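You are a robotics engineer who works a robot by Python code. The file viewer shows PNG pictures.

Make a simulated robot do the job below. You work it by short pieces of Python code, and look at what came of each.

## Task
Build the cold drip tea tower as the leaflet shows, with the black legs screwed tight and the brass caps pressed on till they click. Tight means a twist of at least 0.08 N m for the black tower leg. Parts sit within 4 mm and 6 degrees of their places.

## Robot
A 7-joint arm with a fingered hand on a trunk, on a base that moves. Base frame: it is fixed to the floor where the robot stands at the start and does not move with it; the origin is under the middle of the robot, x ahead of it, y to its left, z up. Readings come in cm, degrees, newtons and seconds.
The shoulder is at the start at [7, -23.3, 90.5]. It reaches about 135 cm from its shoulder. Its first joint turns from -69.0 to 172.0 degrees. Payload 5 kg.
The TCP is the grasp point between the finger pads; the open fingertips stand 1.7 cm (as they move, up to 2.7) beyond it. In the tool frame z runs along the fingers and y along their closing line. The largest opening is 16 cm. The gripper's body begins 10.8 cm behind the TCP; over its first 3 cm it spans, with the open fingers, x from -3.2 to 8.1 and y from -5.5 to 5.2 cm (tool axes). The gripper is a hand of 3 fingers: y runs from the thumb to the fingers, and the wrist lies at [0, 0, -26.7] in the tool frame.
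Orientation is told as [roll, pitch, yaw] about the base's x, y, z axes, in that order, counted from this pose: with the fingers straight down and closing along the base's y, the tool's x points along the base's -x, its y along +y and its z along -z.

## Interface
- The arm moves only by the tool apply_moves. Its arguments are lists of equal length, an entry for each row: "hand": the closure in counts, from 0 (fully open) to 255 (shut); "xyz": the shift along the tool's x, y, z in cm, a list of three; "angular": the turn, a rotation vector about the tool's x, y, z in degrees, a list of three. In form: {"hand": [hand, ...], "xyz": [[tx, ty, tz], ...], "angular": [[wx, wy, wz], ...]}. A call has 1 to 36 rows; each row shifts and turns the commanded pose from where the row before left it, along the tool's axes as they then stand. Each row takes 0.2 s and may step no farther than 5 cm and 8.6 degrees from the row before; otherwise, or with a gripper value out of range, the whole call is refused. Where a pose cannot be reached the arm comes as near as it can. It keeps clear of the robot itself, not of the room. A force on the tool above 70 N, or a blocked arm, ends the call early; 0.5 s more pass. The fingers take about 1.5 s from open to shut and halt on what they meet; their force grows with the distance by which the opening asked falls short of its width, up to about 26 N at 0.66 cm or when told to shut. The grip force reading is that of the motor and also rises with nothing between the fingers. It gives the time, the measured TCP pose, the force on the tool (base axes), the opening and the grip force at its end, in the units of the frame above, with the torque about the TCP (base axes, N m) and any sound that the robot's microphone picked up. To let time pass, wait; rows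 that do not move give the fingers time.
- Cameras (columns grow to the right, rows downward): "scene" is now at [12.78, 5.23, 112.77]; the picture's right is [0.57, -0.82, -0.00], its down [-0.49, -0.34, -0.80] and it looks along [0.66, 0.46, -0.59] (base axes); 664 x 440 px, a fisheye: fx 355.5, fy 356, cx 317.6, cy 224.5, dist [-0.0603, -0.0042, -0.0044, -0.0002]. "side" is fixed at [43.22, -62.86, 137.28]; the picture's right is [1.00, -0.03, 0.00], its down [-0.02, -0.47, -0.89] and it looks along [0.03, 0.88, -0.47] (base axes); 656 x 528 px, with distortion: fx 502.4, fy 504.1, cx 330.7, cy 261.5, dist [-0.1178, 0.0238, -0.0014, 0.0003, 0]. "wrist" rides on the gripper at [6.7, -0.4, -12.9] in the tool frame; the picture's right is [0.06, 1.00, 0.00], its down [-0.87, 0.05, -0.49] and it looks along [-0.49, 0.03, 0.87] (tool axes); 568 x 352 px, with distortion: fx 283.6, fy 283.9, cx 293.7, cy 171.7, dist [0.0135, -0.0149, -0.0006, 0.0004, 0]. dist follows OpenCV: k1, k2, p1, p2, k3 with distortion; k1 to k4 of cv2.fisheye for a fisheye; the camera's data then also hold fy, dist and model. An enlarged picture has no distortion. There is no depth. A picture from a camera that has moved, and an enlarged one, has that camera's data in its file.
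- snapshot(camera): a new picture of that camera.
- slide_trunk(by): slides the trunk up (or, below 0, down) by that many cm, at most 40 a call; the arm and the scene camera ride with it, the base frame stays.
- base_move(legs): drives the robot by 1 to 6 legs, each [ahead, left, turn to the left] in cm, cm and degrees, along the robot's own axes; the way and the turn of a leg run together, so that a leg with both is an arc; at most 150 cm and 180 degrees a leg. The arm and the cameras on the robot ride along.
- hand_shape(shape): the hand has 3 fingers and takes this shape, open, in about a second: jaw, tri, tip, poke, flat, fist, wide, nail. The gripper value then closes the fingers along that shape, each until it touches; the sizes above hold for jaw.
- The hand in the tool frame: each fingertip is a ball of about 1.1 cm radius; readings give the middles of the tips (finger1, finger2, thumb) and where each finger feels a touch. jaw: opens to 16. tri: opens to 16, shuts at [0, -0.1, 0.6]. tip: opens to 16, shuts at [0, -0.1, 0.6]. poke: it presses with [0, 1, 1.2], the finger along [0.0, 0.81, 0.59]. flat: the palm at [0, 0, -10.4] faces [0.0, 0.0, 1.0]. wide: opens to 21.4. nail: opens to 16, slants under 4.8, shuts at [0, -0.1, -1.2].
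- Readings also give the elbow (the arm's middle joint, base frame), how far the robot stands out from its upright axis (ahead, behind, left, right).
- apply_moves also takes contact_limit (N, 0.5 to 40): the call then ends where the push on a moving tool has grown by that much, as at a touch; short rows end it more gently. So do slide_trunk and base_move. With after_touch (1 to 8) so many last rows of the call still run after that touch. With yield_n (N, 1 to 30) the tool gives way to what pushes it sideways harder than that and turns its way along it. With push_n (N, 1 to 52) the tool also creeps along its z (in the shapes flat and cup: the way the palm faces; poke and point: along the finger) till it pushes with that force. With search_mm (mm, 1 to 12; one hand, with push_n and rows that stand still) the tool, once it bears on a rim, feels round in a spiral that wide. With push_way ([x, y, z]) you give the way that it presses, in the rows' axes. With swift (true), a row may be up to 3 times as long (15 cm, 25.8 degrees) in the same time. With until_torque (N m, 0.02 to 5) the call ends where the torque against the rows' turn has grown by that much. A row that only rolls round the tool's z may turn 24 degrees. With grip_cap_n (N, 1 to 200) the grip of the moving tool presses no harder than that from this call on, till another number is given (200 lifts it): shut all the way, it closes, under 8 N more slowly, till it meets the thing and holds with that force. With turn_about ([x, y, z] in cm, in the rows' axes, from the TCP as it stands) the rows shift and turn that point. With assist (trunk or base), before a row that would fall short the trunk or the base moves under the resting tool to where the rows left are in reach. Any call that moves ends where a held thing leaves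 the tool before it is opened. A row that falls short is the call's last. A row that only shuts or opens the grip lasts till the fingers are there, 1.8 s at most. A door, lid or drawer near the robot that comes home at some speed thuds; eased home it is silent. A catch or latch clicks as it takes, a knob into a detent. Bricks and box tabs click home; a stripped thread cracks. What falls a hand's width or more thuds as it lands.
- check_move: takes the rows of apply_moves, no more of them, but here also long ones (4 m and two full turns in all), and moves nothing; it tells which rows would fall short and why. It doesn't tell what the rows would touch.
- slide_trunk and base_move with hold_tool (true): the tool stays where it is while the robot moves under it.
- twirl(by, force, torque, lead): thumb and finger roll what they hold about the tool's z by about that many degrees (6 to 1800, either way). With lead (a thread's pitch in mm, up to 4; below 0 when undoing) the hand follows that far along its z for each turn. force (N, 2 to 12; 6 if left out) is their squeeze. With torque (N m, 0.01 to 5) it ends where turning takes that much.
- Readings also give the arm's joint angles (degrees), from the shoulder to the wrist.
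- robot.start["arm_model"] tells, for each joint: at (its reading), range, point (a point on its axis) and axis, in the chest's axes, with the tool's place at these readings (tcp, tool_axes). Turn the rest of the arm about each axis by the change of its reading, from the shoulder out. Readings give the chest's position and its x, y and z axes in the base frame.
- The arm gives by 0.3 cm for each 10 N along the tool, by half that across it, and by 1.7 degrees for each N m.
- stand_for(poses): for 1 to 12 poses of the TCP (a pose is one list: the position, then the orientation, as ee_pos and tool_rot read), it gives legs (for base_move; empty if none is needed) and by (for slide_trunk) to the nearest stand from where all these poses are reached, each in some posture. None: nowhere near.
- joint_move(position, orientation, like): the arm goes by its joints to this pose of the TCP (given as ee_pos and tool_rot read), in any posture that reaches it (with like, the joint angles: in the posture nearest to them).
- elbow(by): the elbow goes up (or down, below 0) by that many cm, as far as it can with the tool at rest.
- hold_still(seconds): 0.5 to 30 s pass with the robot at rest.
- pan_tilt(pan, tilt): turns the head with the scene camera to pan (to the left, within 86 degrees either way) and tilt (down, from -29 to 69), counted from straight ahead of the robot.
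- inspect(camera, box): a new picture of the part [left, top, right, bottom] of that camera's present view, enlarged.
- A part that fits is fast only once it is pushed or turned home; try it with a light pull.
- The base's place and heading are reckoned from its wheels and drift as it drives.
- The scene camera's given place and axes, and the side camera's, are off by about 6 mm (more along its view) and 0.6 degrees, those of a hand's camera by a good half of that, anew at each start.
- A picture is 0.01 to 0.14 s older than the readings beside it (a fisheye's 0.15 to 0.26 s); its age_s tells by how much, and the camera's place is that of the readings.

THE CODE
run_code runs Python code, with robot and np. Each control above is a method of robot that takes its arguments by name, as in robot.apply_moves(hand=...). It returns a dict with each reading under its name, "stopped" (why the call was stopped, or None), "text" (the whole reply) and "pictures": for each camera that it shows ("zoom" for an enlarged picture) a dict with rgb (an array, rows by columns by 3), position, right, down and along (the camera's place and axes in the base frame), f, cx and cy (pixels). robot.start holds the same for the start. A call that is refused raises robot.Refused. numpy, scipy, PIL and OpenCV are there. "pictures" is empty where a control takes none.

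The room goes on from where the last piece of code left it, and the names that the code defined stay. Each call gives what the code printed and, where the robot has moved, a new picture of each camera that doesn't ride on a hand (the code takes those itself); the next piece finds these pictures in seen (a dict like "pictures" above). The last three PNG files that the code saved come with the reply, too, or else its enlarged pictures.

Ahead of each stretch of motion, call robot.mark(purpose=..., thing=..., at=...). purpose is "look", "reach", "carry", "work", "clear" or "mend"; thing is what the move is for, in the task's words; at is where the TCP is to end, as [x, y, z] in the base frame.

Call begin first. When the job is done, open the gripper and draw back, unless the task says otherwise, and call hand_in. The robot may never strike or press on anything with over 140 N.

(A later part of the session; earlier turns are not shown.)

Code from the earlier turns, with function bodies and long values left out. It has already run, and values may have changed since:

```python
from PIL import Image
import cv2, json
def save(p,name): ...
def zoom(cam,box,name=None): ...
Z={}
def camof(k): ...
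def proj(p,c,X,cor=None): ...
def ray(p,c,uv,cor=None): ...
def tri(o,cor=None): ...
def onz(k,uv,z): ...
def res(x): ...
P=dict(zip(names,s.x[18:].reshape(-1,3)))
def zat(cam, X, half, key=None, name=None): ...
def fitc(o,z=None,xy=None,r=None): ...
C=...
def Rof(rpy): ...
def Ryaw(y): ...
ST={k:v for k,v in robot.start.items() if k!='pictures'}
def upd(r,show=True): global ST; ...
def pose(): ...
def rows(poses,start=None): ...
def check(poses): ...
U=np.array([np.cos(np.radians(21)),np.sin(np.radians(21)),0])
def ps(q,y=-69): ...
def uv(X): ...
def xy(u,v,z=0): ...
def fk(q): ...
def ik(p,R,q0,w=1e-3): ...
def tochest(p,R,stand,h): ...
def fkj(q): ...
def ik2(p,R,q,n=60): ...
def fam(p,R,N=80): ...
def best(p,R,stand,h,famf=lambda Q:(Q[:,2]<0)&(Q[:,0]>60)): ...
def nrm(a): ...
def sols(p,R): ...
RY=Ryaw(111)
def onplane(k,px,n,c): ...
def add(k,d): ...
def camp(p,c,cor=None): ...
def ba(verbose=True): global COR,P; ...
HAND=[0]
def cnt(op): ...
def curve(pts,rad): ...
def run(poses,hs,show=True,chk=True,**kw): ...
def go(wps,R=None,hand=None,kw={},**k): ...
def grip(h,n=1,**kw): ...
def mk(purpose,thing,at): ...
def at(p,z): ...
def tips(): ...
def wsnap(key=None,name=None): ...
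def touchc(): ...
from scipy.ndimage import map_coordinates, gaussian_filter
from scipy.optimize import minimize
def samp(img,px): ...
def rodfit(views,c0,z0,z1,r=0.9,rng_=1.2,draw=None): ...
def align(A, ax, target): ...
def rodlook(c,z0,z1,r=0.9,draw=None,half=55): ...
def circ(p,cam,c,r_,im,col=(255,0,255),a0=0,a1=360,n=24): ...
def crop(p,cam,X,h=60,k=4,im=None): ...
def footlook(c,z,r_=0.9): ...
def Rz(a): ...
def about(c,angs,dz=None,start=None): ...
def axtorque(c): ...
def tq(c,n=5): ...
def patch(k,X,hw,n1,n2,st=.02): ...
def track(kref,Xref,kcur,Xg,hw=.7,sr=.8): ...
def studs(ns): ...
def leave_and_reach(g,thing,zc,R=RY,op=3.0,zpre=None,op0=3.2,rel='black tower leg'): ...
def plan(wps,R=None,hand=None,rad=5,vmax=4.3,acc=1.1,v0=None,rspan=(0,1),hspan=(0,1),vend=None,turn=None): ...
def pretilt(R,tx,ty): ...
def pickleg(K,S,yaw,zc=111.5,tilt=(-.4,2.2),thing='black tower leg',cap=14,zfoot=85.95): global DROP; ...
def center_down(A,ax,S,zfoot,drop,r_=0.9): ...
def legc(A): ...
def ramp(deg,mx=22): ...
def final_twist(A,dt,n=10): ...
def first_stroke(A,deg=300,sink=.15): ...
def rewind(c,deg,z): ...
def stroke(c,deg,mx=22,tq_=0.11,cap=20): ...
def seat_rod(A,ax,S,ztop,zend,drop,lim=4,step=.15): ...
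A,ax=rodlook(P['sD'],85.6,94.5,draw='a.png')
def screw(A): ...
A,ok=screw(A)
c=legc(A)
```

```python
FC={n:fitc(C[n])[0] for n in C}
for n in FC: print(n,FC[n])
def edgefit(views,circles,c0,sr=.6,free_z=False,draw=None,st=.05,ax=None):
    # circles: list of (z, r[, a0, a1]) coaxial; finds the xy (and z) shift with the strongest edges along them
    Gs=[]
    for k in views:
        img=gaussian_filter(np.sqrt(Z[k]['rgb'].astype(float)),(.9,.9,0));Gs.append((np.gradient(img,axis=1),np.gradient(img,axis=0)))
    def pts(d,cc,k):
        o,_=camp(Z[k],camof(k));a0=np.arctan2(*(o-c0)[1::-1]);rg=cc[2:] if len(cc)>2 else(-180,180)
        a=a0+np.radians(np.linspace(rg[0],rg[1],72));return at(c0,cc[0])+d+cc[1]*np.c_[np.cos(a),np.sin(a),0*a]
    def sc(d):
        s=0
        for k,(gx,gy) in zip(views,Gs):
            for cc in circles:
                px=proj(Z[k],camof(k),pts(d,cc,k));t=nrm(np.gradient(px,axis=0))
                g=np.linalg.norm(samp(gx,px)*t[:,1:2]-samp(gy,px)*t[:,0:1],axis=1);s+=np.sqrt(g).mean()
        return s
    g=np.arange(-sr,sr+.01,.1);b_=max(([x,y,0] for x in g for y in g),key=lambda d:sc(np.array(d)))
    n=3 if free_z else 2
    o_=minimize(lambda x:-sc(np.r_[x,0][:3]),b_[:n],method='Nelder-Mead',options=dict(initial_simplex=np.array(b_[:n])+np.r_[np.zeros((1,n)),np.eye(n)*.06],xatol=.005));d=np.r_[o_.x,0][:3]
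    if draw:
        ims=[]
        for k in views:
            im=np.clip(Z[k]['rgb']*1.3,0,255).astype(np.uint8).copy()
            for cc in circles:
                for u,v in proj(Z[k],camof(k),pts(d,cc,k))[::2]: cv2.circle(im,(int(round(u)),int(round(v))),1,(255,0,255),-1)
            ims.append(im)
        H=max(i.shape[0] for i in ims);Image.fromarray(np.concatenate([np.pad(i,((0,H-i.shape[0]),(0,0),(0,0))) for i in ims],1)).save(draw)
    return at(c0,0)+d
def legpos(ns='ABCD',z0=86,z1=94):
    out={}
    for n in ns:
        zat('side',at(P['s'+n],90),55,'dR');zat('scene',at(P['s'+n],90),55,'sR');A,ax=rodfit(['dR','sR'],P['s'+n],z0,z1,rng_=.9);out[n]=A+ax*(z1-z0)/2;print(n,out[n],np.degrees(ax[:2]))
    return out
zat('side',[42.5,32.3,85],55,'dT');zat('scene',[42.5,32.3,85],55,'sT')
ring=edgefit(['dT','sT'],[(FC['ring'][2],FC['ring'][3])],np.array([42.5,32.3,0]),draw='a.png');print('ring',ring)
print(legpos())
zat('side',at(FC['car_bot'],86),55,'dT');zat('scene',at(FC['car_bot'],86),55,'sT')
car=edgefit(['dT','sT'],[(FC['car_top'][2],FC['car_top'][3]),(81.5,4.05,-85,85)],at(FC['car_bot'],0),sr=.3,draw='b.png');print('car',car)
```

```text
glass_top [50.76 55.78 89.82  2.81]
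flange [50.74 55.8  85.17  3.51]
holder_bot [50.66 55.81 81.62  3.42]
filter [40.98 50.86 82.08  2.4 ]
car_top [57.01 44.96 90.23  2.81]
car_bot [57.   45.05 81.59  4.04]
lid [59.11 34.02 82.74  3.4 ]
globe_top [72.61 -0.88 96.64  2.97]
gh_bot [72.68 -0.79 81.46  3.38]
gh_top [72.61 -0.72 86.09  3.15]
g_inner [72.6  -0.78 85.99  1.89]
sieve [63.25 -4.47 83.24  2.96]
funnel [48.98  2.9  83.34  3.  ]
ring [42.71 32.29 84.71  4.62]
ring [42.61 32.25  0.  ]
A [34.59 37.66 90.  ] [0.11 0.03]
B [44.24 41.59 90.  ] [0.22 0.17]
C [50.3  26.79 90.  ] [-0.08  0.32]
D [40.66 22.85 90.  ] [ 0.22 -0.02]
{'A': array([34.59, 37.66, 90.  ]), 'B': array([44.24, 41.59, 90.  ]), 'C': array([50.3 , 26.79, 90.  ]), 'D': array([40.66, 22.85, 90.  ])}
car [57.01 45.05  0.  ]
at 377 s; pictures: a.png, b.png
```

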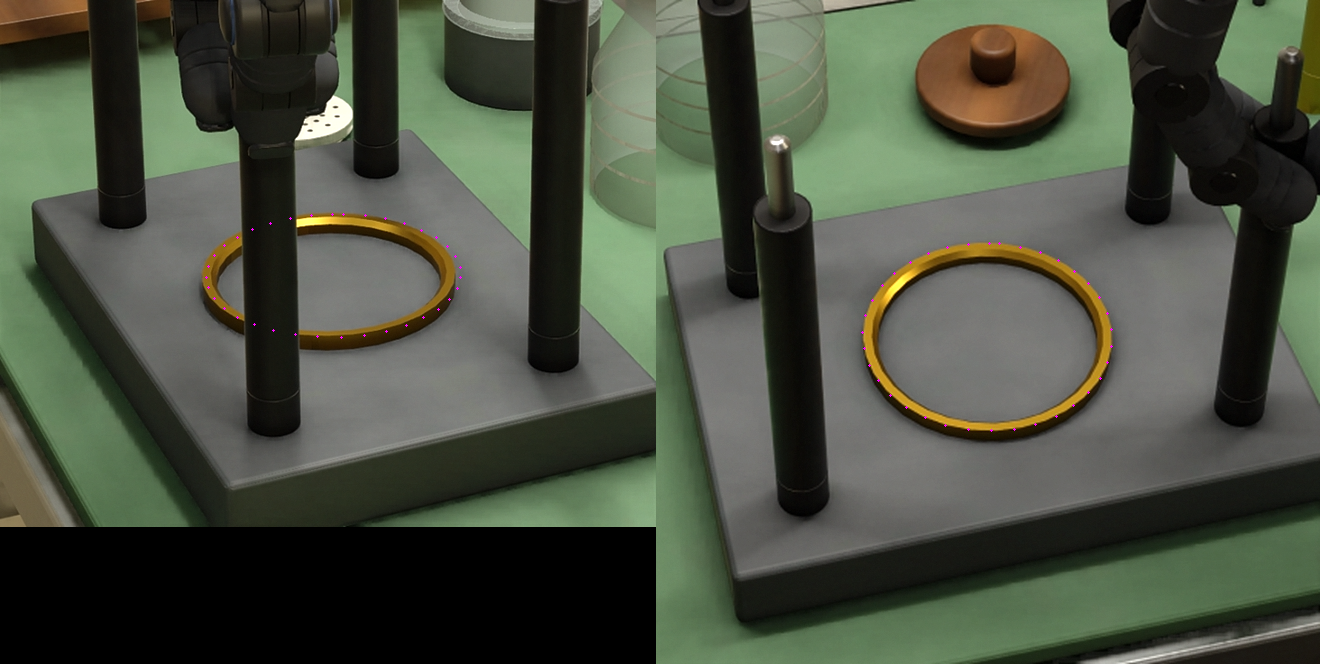

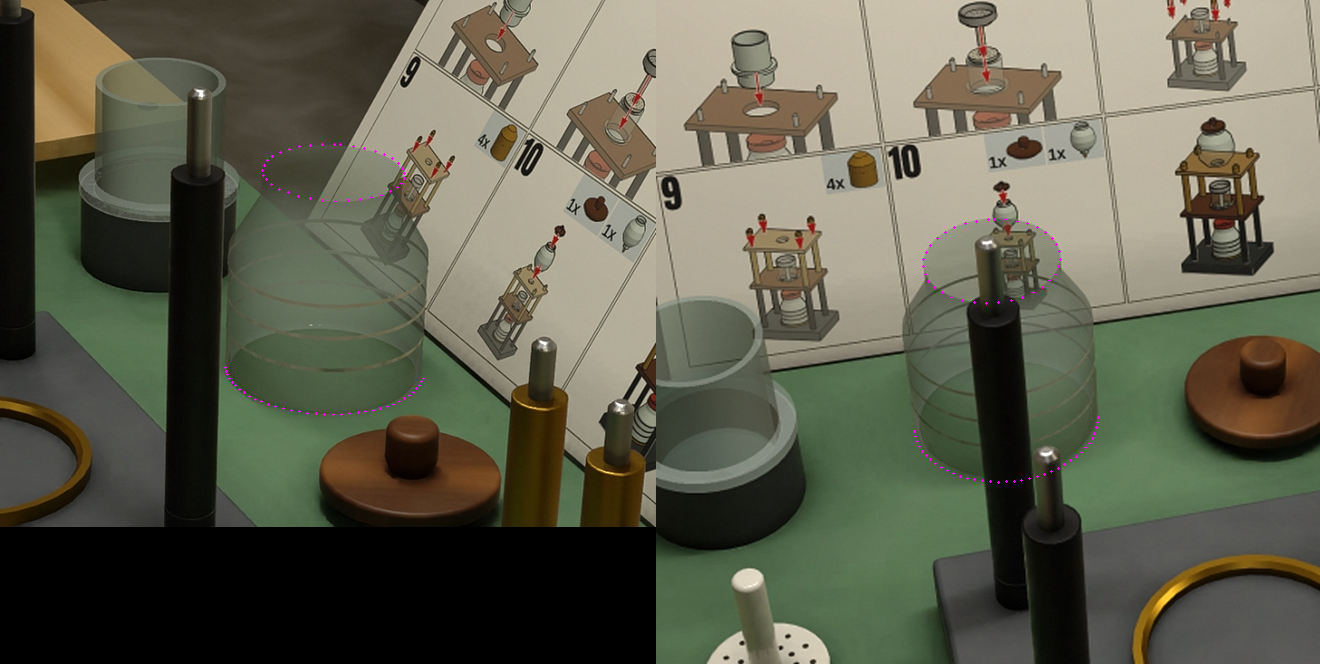

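```python
LP=legpos();CEN=at(np.mean(list(LP.values()),0),0)
for n in 'ABCD':P['s'+n]=at(LP[n],85.35)
g=at(car,90.25)+0.15*U
p,Rc=pose();mk('clear','black tower leg',at(p,107))
run([(p,Rc)]*2,[cnt(3.2)]*2,show=False)
mk('reach','carafe',g)
r=go([at(p,107.5),at(g,107.5),g],RY,cnt(7.6),rad=[4,6],rspan=(.1,.7),hspan=(.15,.6))
wsnap('wR','a.png');zat('side',at(car,89),55,'dT','b.png')
print(fitc({'wR':[(0,0)]*4},z=90) if 0 else '')
c2=edgefit(['wR','dT'],[(FC['car_top'][2],FC['car_top'][3])],car,sr=.3,draw='c.png');print(c2,tips())
```

```text
A [34.59 37.66 90.  ] [0.11 0.03]
B [44.24 41.59 90.  ] [0.22 0.17]
C [50.3 26.8 90. ] [-0.08  0.43]
D [40.66 22.85 90.  ] [ 0.22 -0.02]
clock: 384.1 | ee_pos: [57.03, 44.96, 90.14] | tool_rot: [0.1, 0.5, 111.2] | force: [0.6, 0.0, 0.8] | ft_torque: [0.0, -0.01, -0.01] | opening: 7.46 | finger_force: 0.1 | fingertips: [[1.5, 4.83, 0.64], [-1.55, 4.86, 0.54], [0.02, -4.85, 0.53]] | joint angles: [117.1, 8.3, -126.4, 90.0, -58.4, 26.4, -18.8] | elbow: [40.35, 8.55, 144.25] | joints allow a turn about the tool's z of: [200.0, -160.0] | robot x, y, heading: [-22.33, 24.6, 11.7] | stops so far: 1

[56.92 44.98  0.  ] [[53.07 41.81 89.52]
 [51.94 44.64 89.59]
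 [61.56 46.69 89.6 ]]
at 384 s; pictures: scene, side, a.png, b.png, c.png
```

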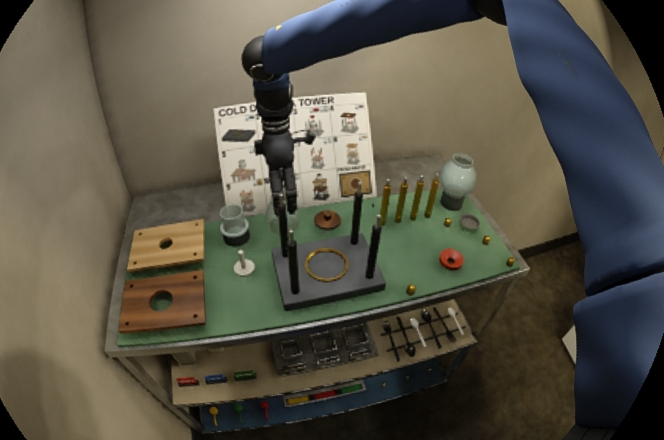

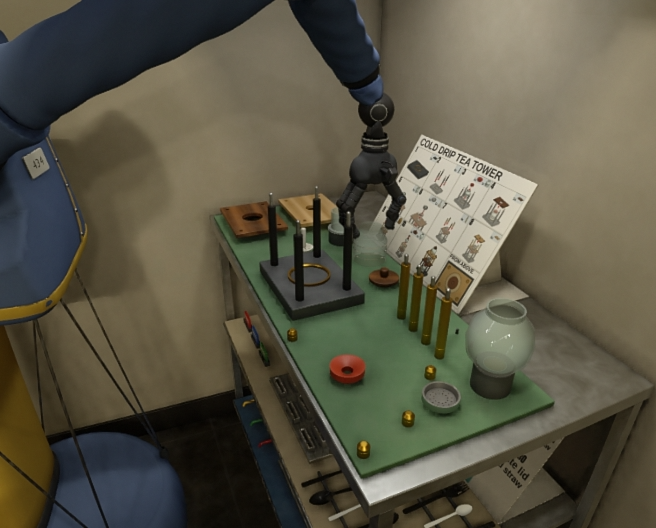

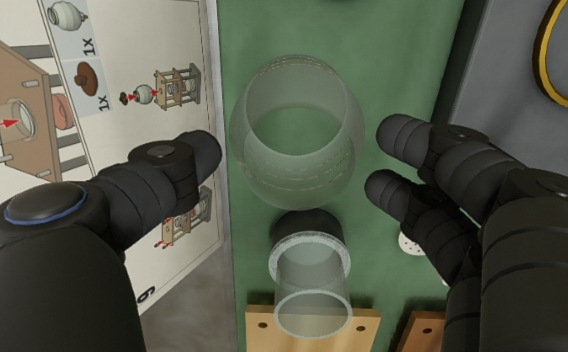

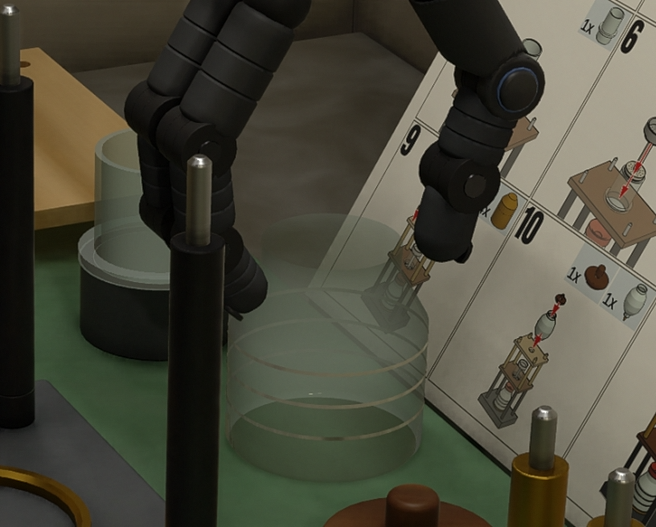

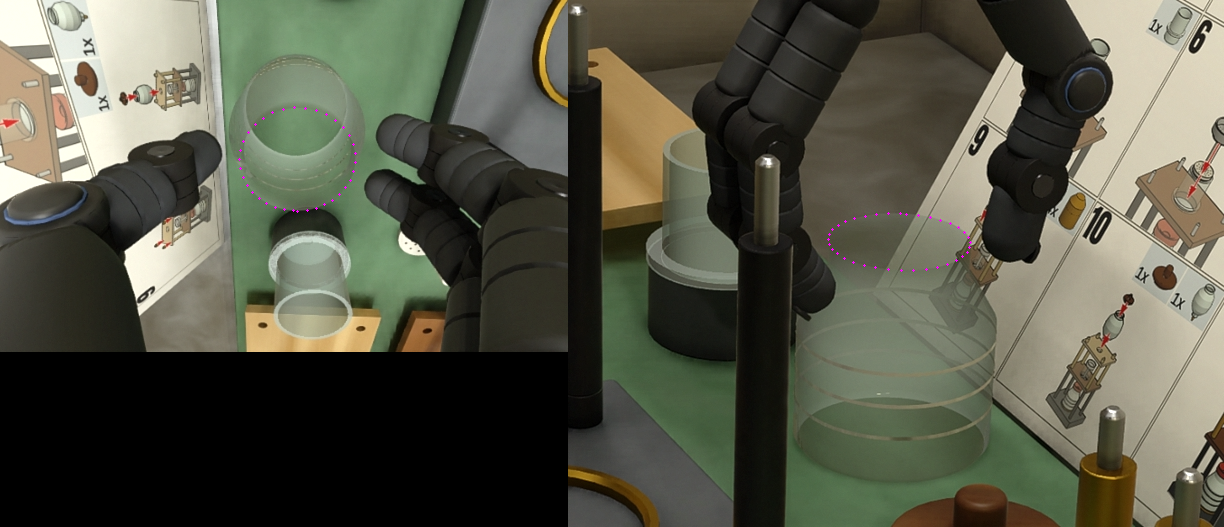

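```python
zat('wrist',at(FC['flange'],86),110,'w20','a.png')
mk('reach','carafe',pose()[0])
r=grip(255,2,grip_cap_n=13)
zat('side',at(car,89),55,'dT','b.png');zat('scene',at(FC['flange'],85),55,'s20','c.png')
```

```text
clock: 385.9 | ee_pos: [57.06, 44.93, 90.16] | tool_rot: [0.1, 0.5, 111.2] | force: [1.1, 0.4, 0.4] | mean force: [0.32, 0.23, 0.23] | ft_torque: [-0.01, -0.01, 0.03] | opening: 4.75 | finger_force: 12.9 | fingertips: [[1.51, 3.47, 0.65], [-1.46, 3.46, 0.66], [-0.01, -3.41, 0.54]] | touch: [[1.25, 2.78, 0.59], [-1.4, 2.73, 0.6], [0.03, -2.53, 0.52]] | joint angles: [117.1, 8.3, -126.4, 90.0, -58.3, 26.4, -18.8] | elbow: [40.35, 8.55, 144.25] | joints allow a turn about the tool's z of: [200.0, -160.0] | robot x, y, heading: [-22.33, 24.6, 11.7] | stops so far: 1
at 386 s; pictures: scene, side, a.png, b.png, c.png
```

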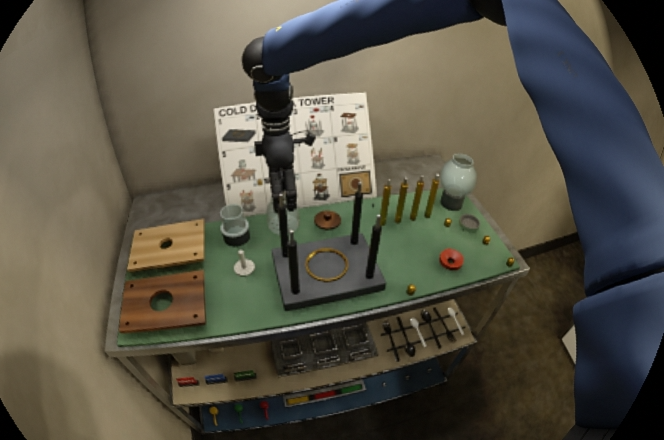

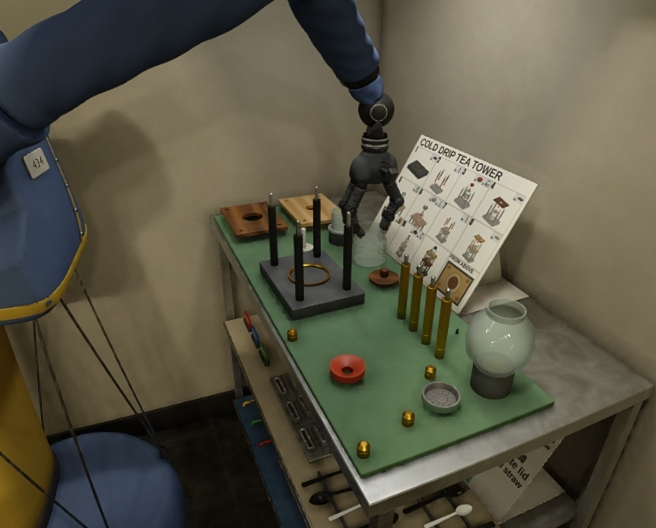

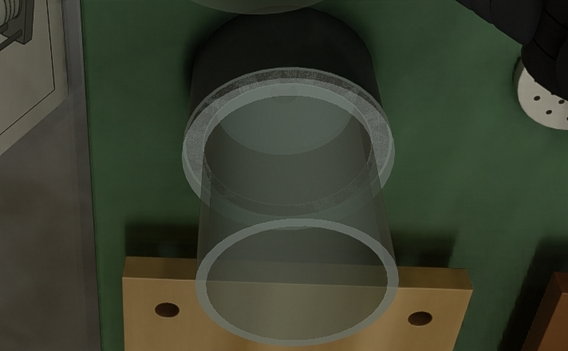

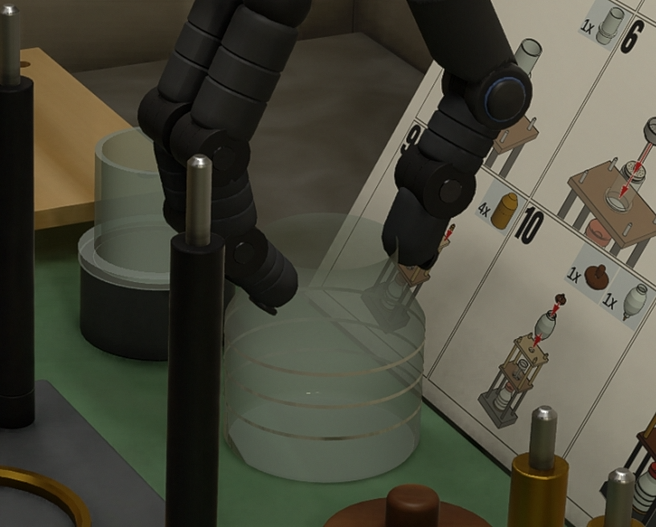

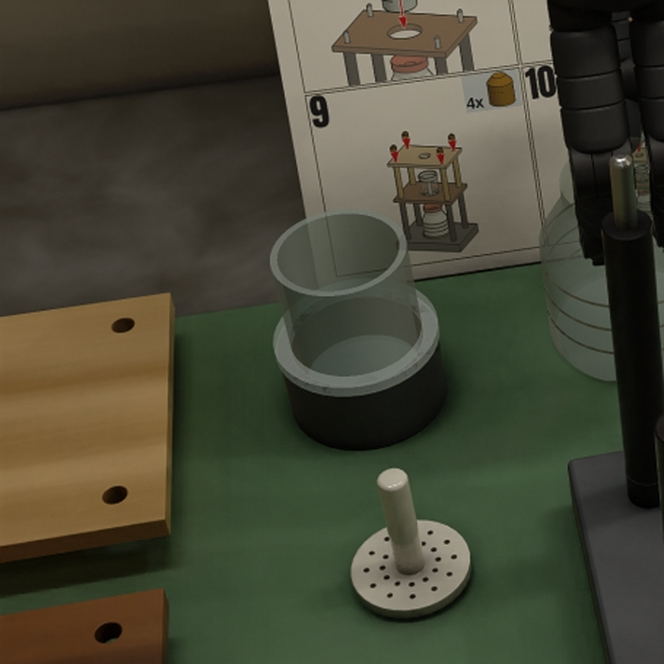

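```python
p,R=pose();tc,_=touchc();DROP=p[2]-81.5;print(tc,_)
tg=at(CEN,85.2+DROP)-RY@np.r_[tc,0]
w1=xy(uv(p)[0]-.5,uv(tg)[1],96.5)
mk('carry','carafe',tg)
r=go([at(p,96.5),w1,at(tg,96.5),tg],RY,rad=[3,3.5,2.5],vmax=3)
zb=pose()[0][2]-DROP
zat('side',at(CEN,89),55,'dT');zat('scene',at(CEN,89),55,'sT');wsnap('wR')
ct=edgefit(['dT','sT','wR'],[(zb+8.68,2.81)],CEN,sr=.5,draw='a.png');cb=edgefit(['dT','sT'],[(zb,4.05,-100,100),(zb+1.65,4.05),(zb+3.1,4.05)],CEN,sr=.5,draw='b.png');print(ct-CEN,cb-CEN)
```

```text
[-0.03  0.28] 2.80914398964202
clock: 389.0 | ee_pos: [42.73, 32.35, 93.75] | tool_rot: [0.0, -0.1, 111.2] | force: [-0.4, 0.5, -1.6] | ft_torque: [-0.02, -0.01, 0.02] | opening: 4.74 | finger_force: 12.7 | fingertips: [[1.51, 3.47, 0.65], [-1.46, 3.46, 0.66], [-0.01, -3.41, 0.54]] | touch: [[1.18, 2.91, 0.58], [-1.27, 2.75, 0.67], [0.0, -2.5, 0.51]] | joint angles: [124.8, 22.7, -123.5, 118.6, -58.9, 19.4, -7.6] | elbow: [37.28, -6.04, 149.24] | joints allow a turn about the tool's z of: [180.0, -170.0] | robot x, y, heading: [-22.34, 24.6, 11.7] | stops so far: 1
[-0.12  0.39  0.  ] [0.22 0.26 0.  ]
at 389 s; pictures: scene, side, a.png, b.png
```

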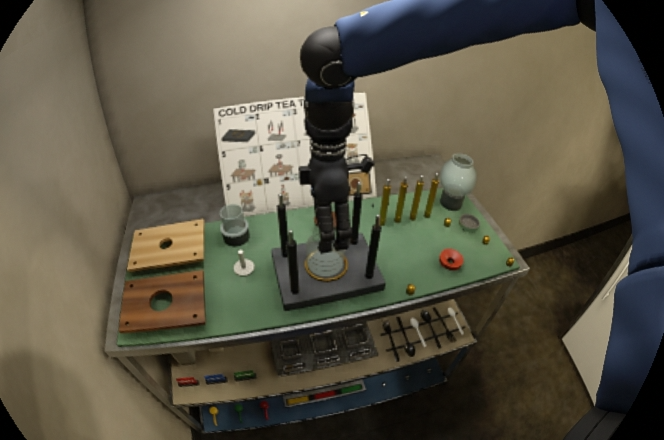

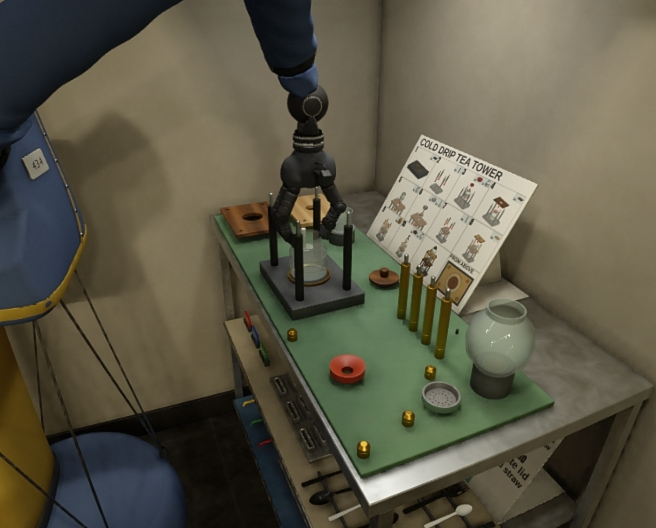

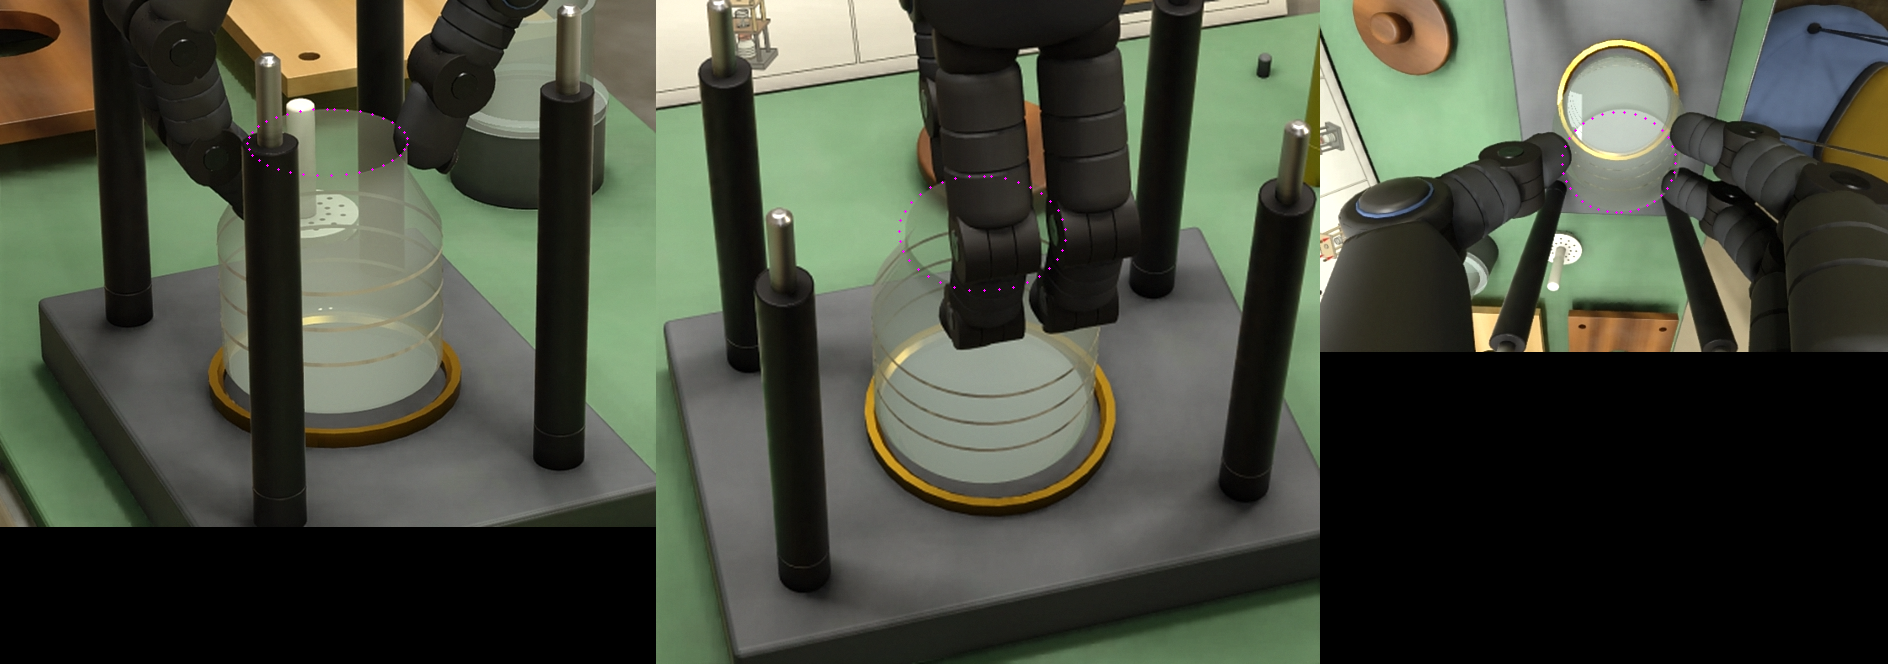

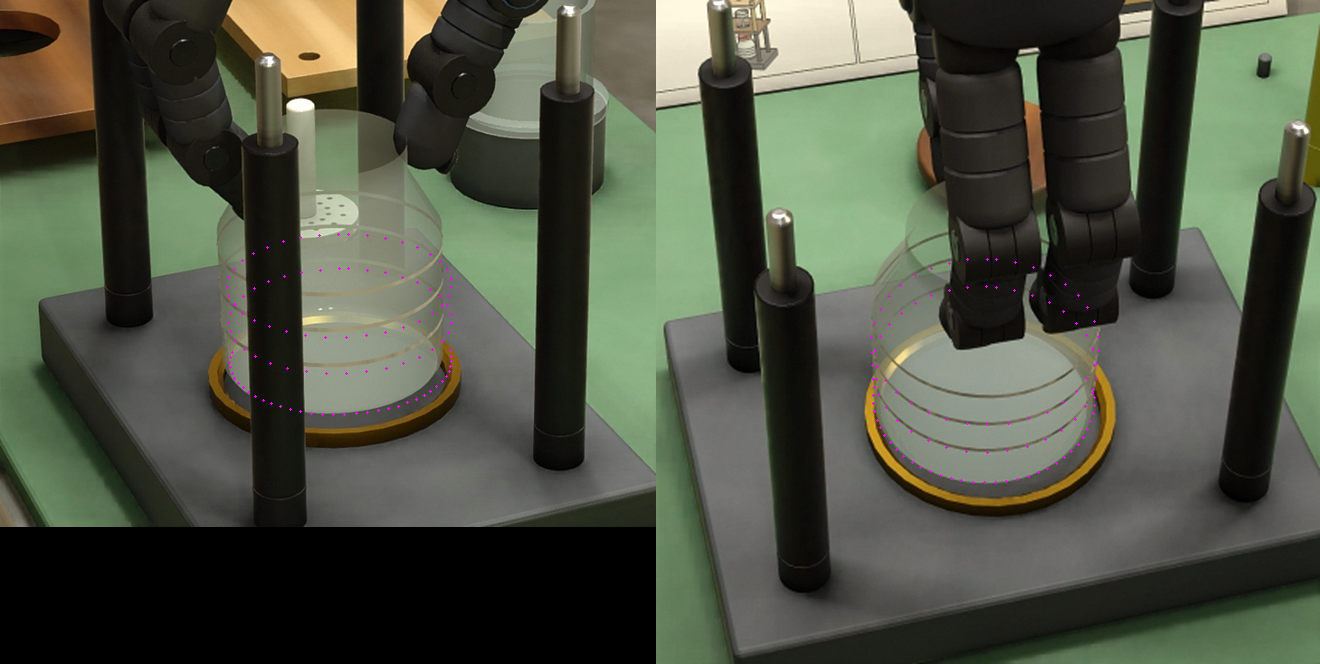

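```python
A,ax=rodfit(['dT','sT'],CEN,85.7,89.8,r=4.05,rng_=.6,draw='a.png');print(A-CEN,np.degrees(ax[:2]))
print(fitc({'wR':[(298,40),(237,100),(360,100),(298,160)]},z=84.7)[0][:2]-CEN[:2])
```

```text
[-0.08  0.25 85.7 ] [ 0.01 -0.42]
[-0.1  0. ]
at 389 s; pictures: a.png
```

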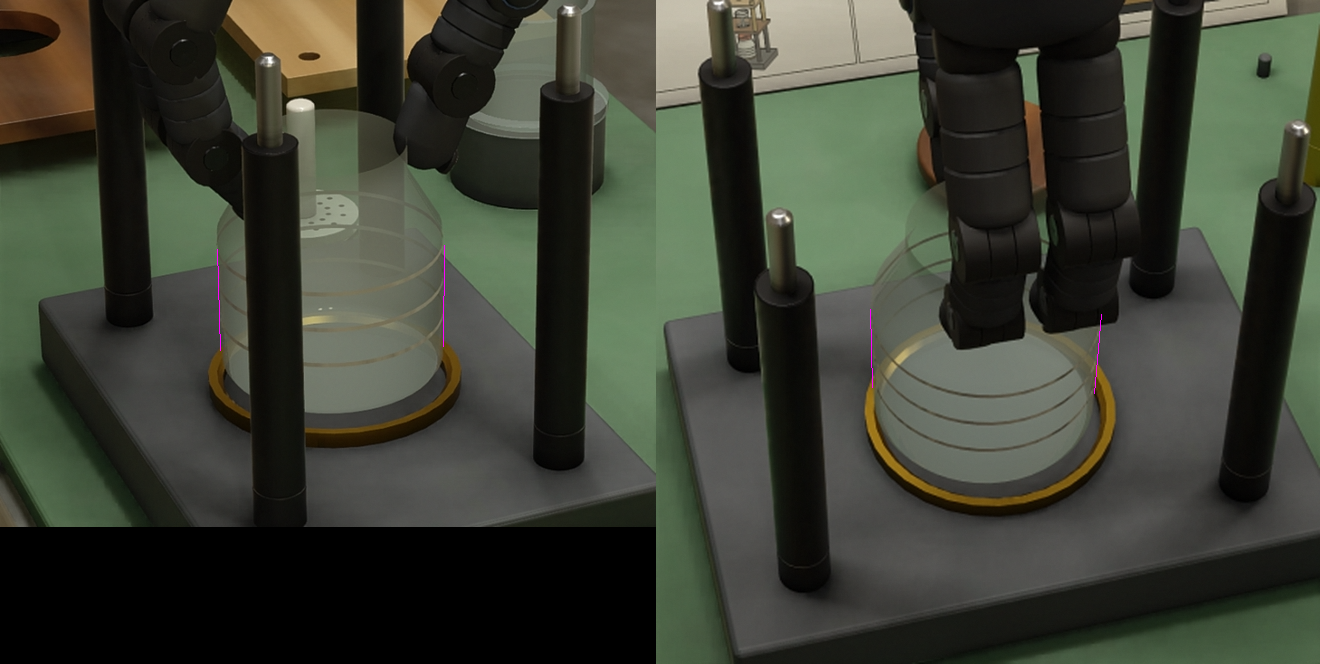

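```python
def lower(d,dz,lim=3,step=.15,R=None,first=.15):
    p,Rc=pose();R=Rc if R is None else R;q=p+at(d,0);n=int(np.ceil((dz-first)/step))
    poses=[(q-[0,0,first/2],R),(q-[0,0,first],R)]+[(q-[0,0,first+step*i],R) for i in range(1,n+1)]
    return run(poses,[HAND[0]]*len(poses),contact_limit=lim)
mk('carry','carafe',pose()[0]+at(CEN-A,-1))
r=lower(at(CEN-A,0)*.9,1.6,lim=3.5);print('bottom',pose()[0][2]-DROP)
zat('side',at(CEN,87),55,'dT');zat('scene',at(CEN,87),55,'sT')
A,ax=rodfit(['dT','sT'],CEN,85.2,88.8,r=4.0,rng_=.6,draw='a.png');print(A-CEN,np.degrees(ax[:2]))
```

```text
clock: 391.4 | ee_pos: [42.85, 32.3, 92.73] | tool_rot: [0.1, -0.1, 111.2] | force: [0.6, 0.4, -0.5] | ft_torque: [-0.02, 0.03, 0.03] | opening: 4.75 | finger_force: 13.5 | fingertips: [[1.51, 3.47, 0.65], [-1.46, 3.46, 0.66], [-0.01, -3.41, 0.54]] | touch: [[1.18, 2.84, 0.6], [-1.33, 2.77, 0.59], [0.0, -2.52, 0.43]] | joint angles: [124.1, 22.8, -123.7, 118.4, -58.9, 18.7, -7.8] | elbow: [37.3, -6.04, 148.56] | joints allow a turn about the tool's z of: [180.0, -170.0] | robot x, y, heading: [-22.33, 24.6, 11.7] | stops so far: 1 | stopped in row 10: the force on the tool changed by as much as was asked; the commanded pose now lies on the row's line, as far along as the tool got
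bottom 84.07000000000001
[ 0.04  0.05 85.2 ] [ 0.01 -0.72]
at 391 s; pictures: scene, side, a.png
```

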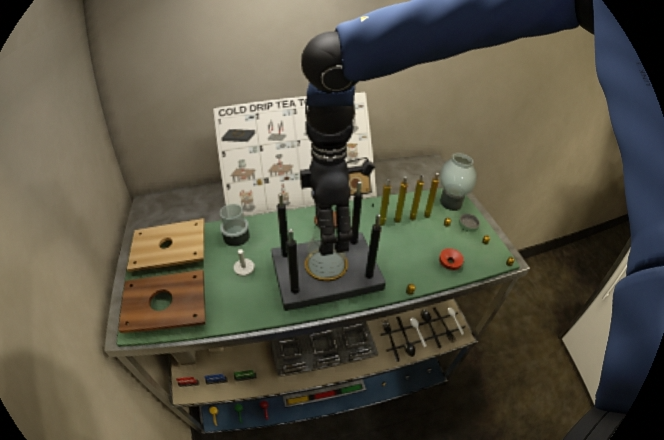

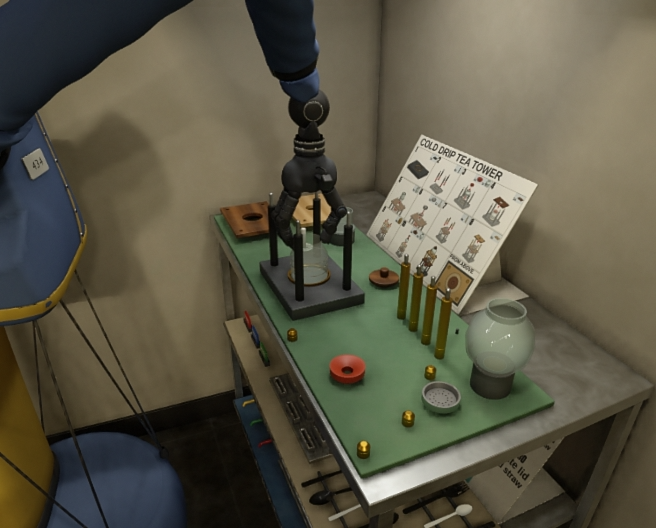

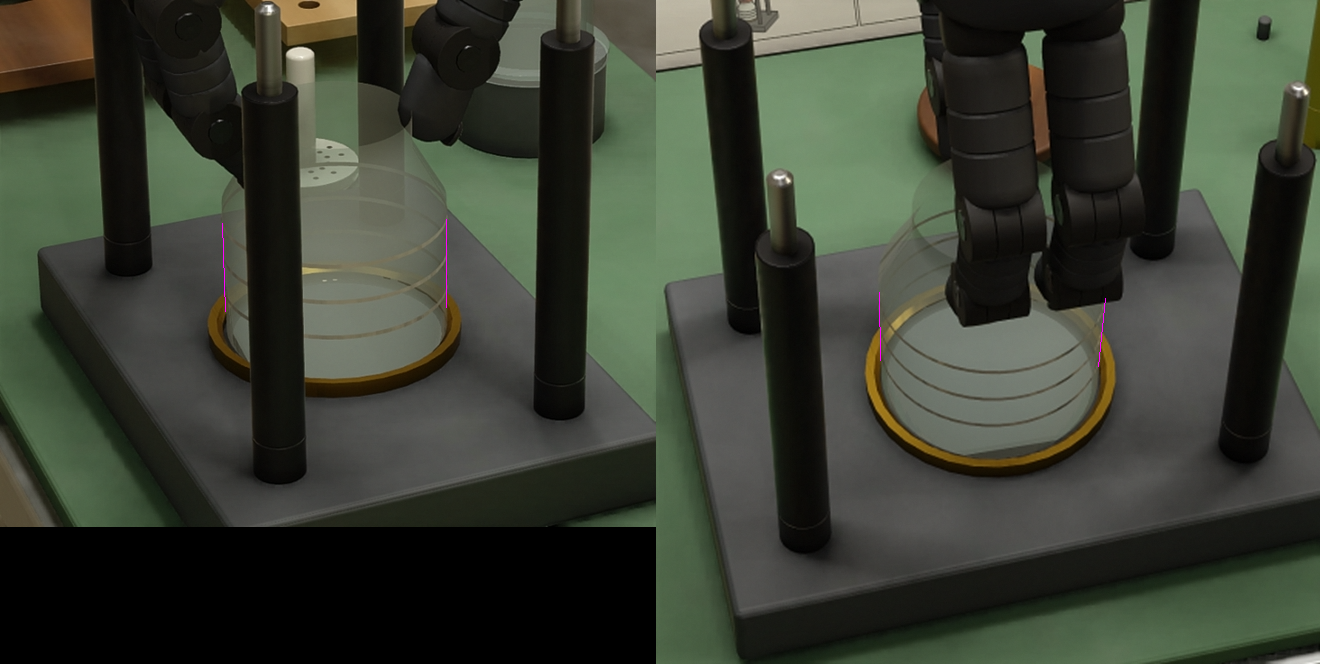

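```python
zat('side',FC['funnel'][:3],55,'dT');zat('scene',FC['funnel'][:3],55,'sT')
fun=edgefit(['dT','sT'],[(FC['funnel'][2],3.0)],at(FC['funnel'],0),sr=.3,free_z=True,draw='b.png');print(fun)
g=at(fun,83.5)+0.2*U
p,Rc=pose();mk('clear','carafe',at(p,106))
run([(p,Rc)]*2,[cnt(7.4)]*2,show=False)
mk('reach','red funnel',g)
r=go([at(p,107),at(g,107),g],RY,cnt(7.8),rad=[4,9])
wsnap('wR');c2=edgefit(['wR'],[(FC['funnel'][2],3.0)],at(fun,0),sr=.4,draw='a.png');print(c2,tips())
```

```text
[49.01  2.93  0.03]
clock: 396.9 | ee_pos: [49.03, 2.88, 83.45] | tool_rot: [0.1, -0.2, 110.6] | force: [0.3, -0.3, 0.3] | ft_torque: [0.01, -0.04, 0.03] | opening: 7.72 | finger_force: 0.1 | fingertips: [[1.49, 4.96, 0.63], [-1.53, 4.86, 0.56], [0.01, -5.09, 0.49]] | joint angles: [117.9, 53.2, -129.4, 118.4, -68.0, 6.6, -38.0] | elbow: [30.12, -32.46, 135.24] | joints allow a turn about the tool's z of: [210.0, -130.0] | robot x, y, heading: [-22.34, 24.6, 11.7] | stops so far: 1
[48.98  3.08  0.  ] [[44.91 -0.26 82.82]
 [43.94  2.6  82.9 ]
 [53.8   4.66 82.95]]
at 397 s; pictures: scene, side, b.png, a.png
```

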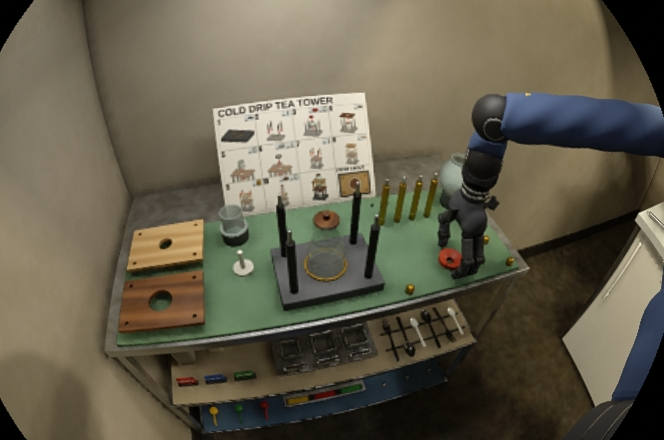

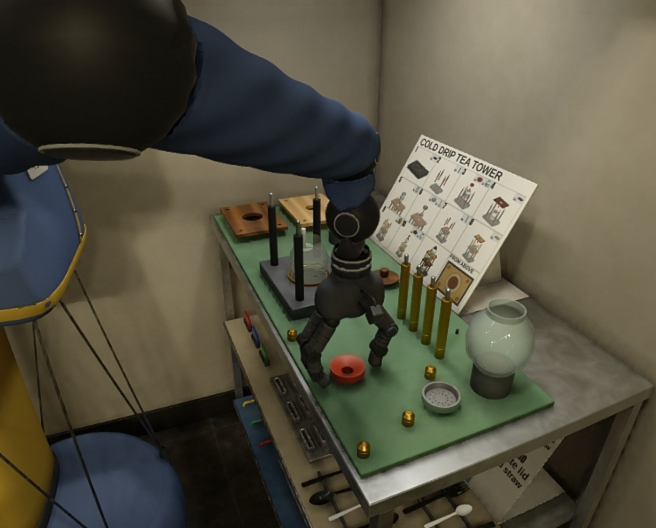

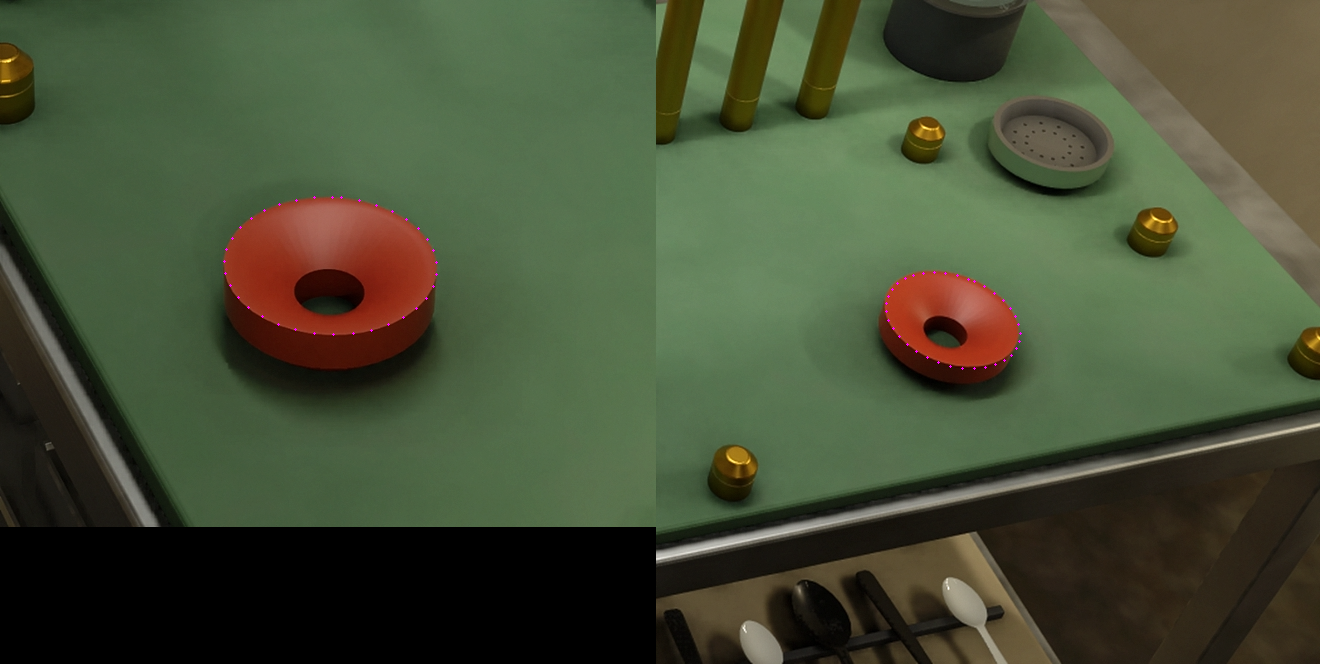

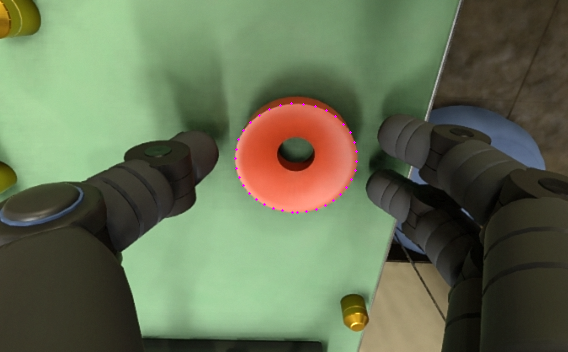

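```python
r=grip(255,2,grip_cap_n=10)
p,R=pose();tc,rr=touchc();DROP=p[2]-81.5;print(tc,rr)
if 2.7<rr<3.3:
    tg=at(CEN,93.3+DROP)-RY@np.r_[tc,0]
    mk('carry','red funnel',tg)
    r=go([at(p,107),at(tg,107),tg],RY,rad=[9,4])
    zt=pose()[0][2]-DROP+1.87
    zat('side',at(CEN,93),55,'dT');zat('scene',at(CEN,93),55,'sT');wsnap('wR')
    cf=edgefit(['dT','sT','wR'],[(zt,3.0)],CEN,sr=.5,free_z=True,draw='a.png');print(cf-CEN)
    A,ax=rodfit(['dT','sT'],CEN,85.7,88.8,r=4.0,rng_=.6);print(A-CEN,np.degrees(ax[:2]))
```

```text
clock: 398.6 | ee_pos: [49.04, 2.87, 83.47] | tool_rot: [0.0, -0.2, 110.6] | force: [-0.8, 0.2, 0.6] | mean force: [-0.05, 0.18, -0.2] | ft_torque: [-0.03, -0.01, -0.02] | opening: 5.19 | finger_force: 10.4 | fingertips: [[1.49, 3.43, 0.63], [-1.49, 3.67, 0.6], [0.01, -3.65, 0.42]] | touch: [[1.11, 2.69, 0.61], [-1.1, 2.99, 0.6], [-0.09, -2.78, 0.51]] | joint angles: [117.9, 53.3, -129.4, 118.5, -68.0, 6.6, -38.0] | elbow: [30.12, -32.46, 135.24] | joints allow a turn about the tool's z of: [210.0, -130.0] | robot x, y, heading: [-22.33, 24.6, 11.7] | stops so far: 1
[-0.36  0.15] 2.938507904646199
clock: 402.7 | ee_pos: [42.65, 32.05, 95.27] | tool_rot: [-0.1, 0.3, 111.0] | force: [-0.5, 0.4, -0.2] | ft_torque: [-0.02, -0.05, 0.01] | opening: 5.19 | finger_force: 10.0 | fingertips: [[1.49, 3.43, 0.63], [-1.49, 3.67, 0.6], [0.01, -3.65, 0.42]] | touch: [[1.07, 2.68, 0.55], [-1.11, 2.92, 0.66], [-0.12, -2.79, 0.52]] | joint angles: [122.5, 25.1, -118.2, 118.5, -64.8, 19.1, -8.7] | elbow: [37.58, -8.01, 147.19] | joints allow a turn about the tool's z of: [180.0, -170.0] | robot x, y, heading: [-22.34, 24.6, 11.7] | stops so far: 1
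[ 0.01 -0.06  0.09]
[-0.03 -0.06 85.7 ] [ 0.   -0.28]
at 403 s; pictures: scene, side, a.png
```

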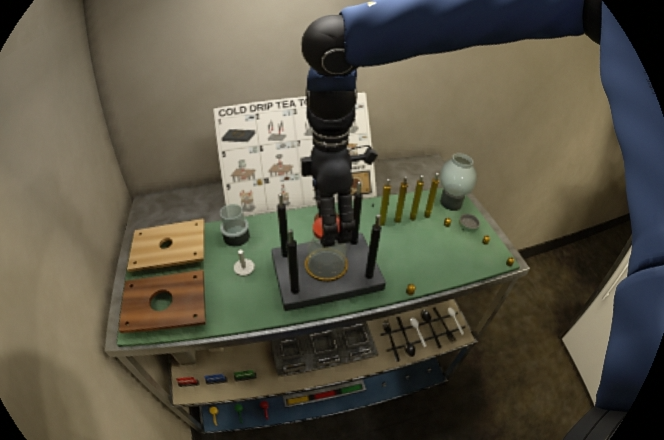

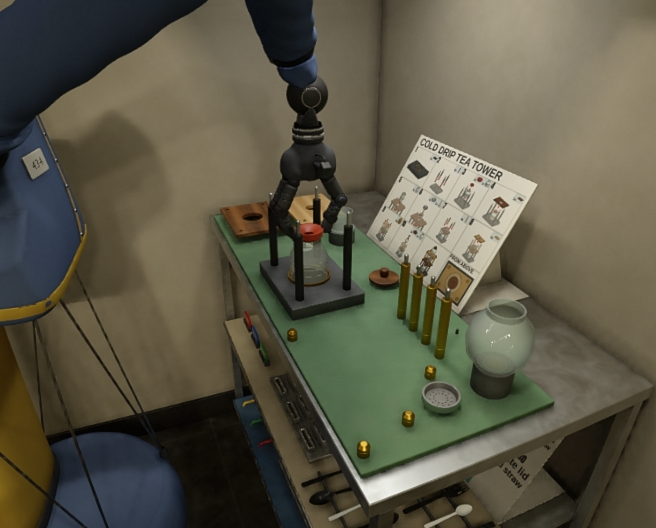

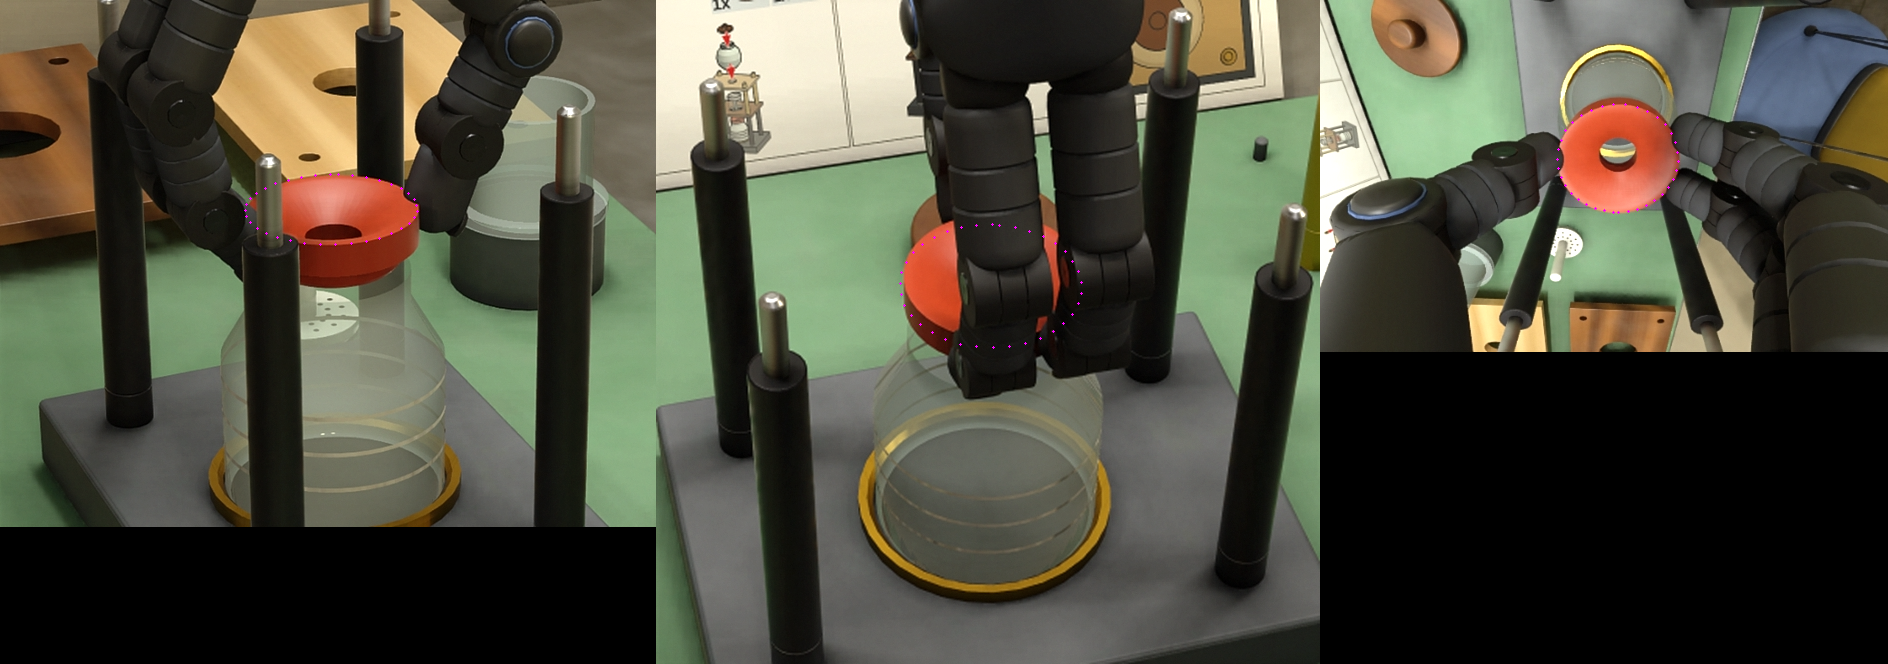

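```python
mk('carry','red funnel',pose()[0]-[0,0,1.3])
r=lower([-.03,0,0],2.0,lim=3.5);print('bottom',pose()[0][2]-DROP)
zat('side',at(CEN,93),55,'dT','a.png');zat('scene',at(CEN,93),55,'sT');wsnap('wR')
cf=edgefit(['dT','sT','wR'],[(pose()[0][2]-DROP+1.87,3.0)],CEN,sr=.3,free_z=True);print(cf-CEN)
```

```text
clock: 405.3 | ee_pos: [42.76, 32.13, 94.17] | tool_rot: [-0.1, 0.2, 111.0] | force: [-0.7, -0.6, 1.0] | ft_torque: [0.0, 0.03, 0.0] | opening: 5.19 | finger_force: 9.7 | fingertips: [[1.49, 3.43, 0.63], [-1.49, 3.67, 0.6], [0.01, -3.65, 0.42]] | touch: [[1.09, 2.69, 0.59], [-1.11, 2.91, 0.54], [-0.17, -2.88, 0.49]] | joint angles: [121.6, 25.0, -118.4, 118.6, -64.6, 18.1, -8.7] | elbow: [38.07, -7.5, 146.31] | joints allow a turn about the tool's z of: [180.0, -170.0] | robot x, y, heading: [-22.34, 24.6, 11.7] | stops so far: 1 | stopped in row 11: the force on the tool changed by as much as was asked; the commanded pose now lies on the row's line, as far along as the tool got
bottom 92.2
[ 0.05 -0.11  0.14]
at 405 s; pictures: scene, side, a.png
```

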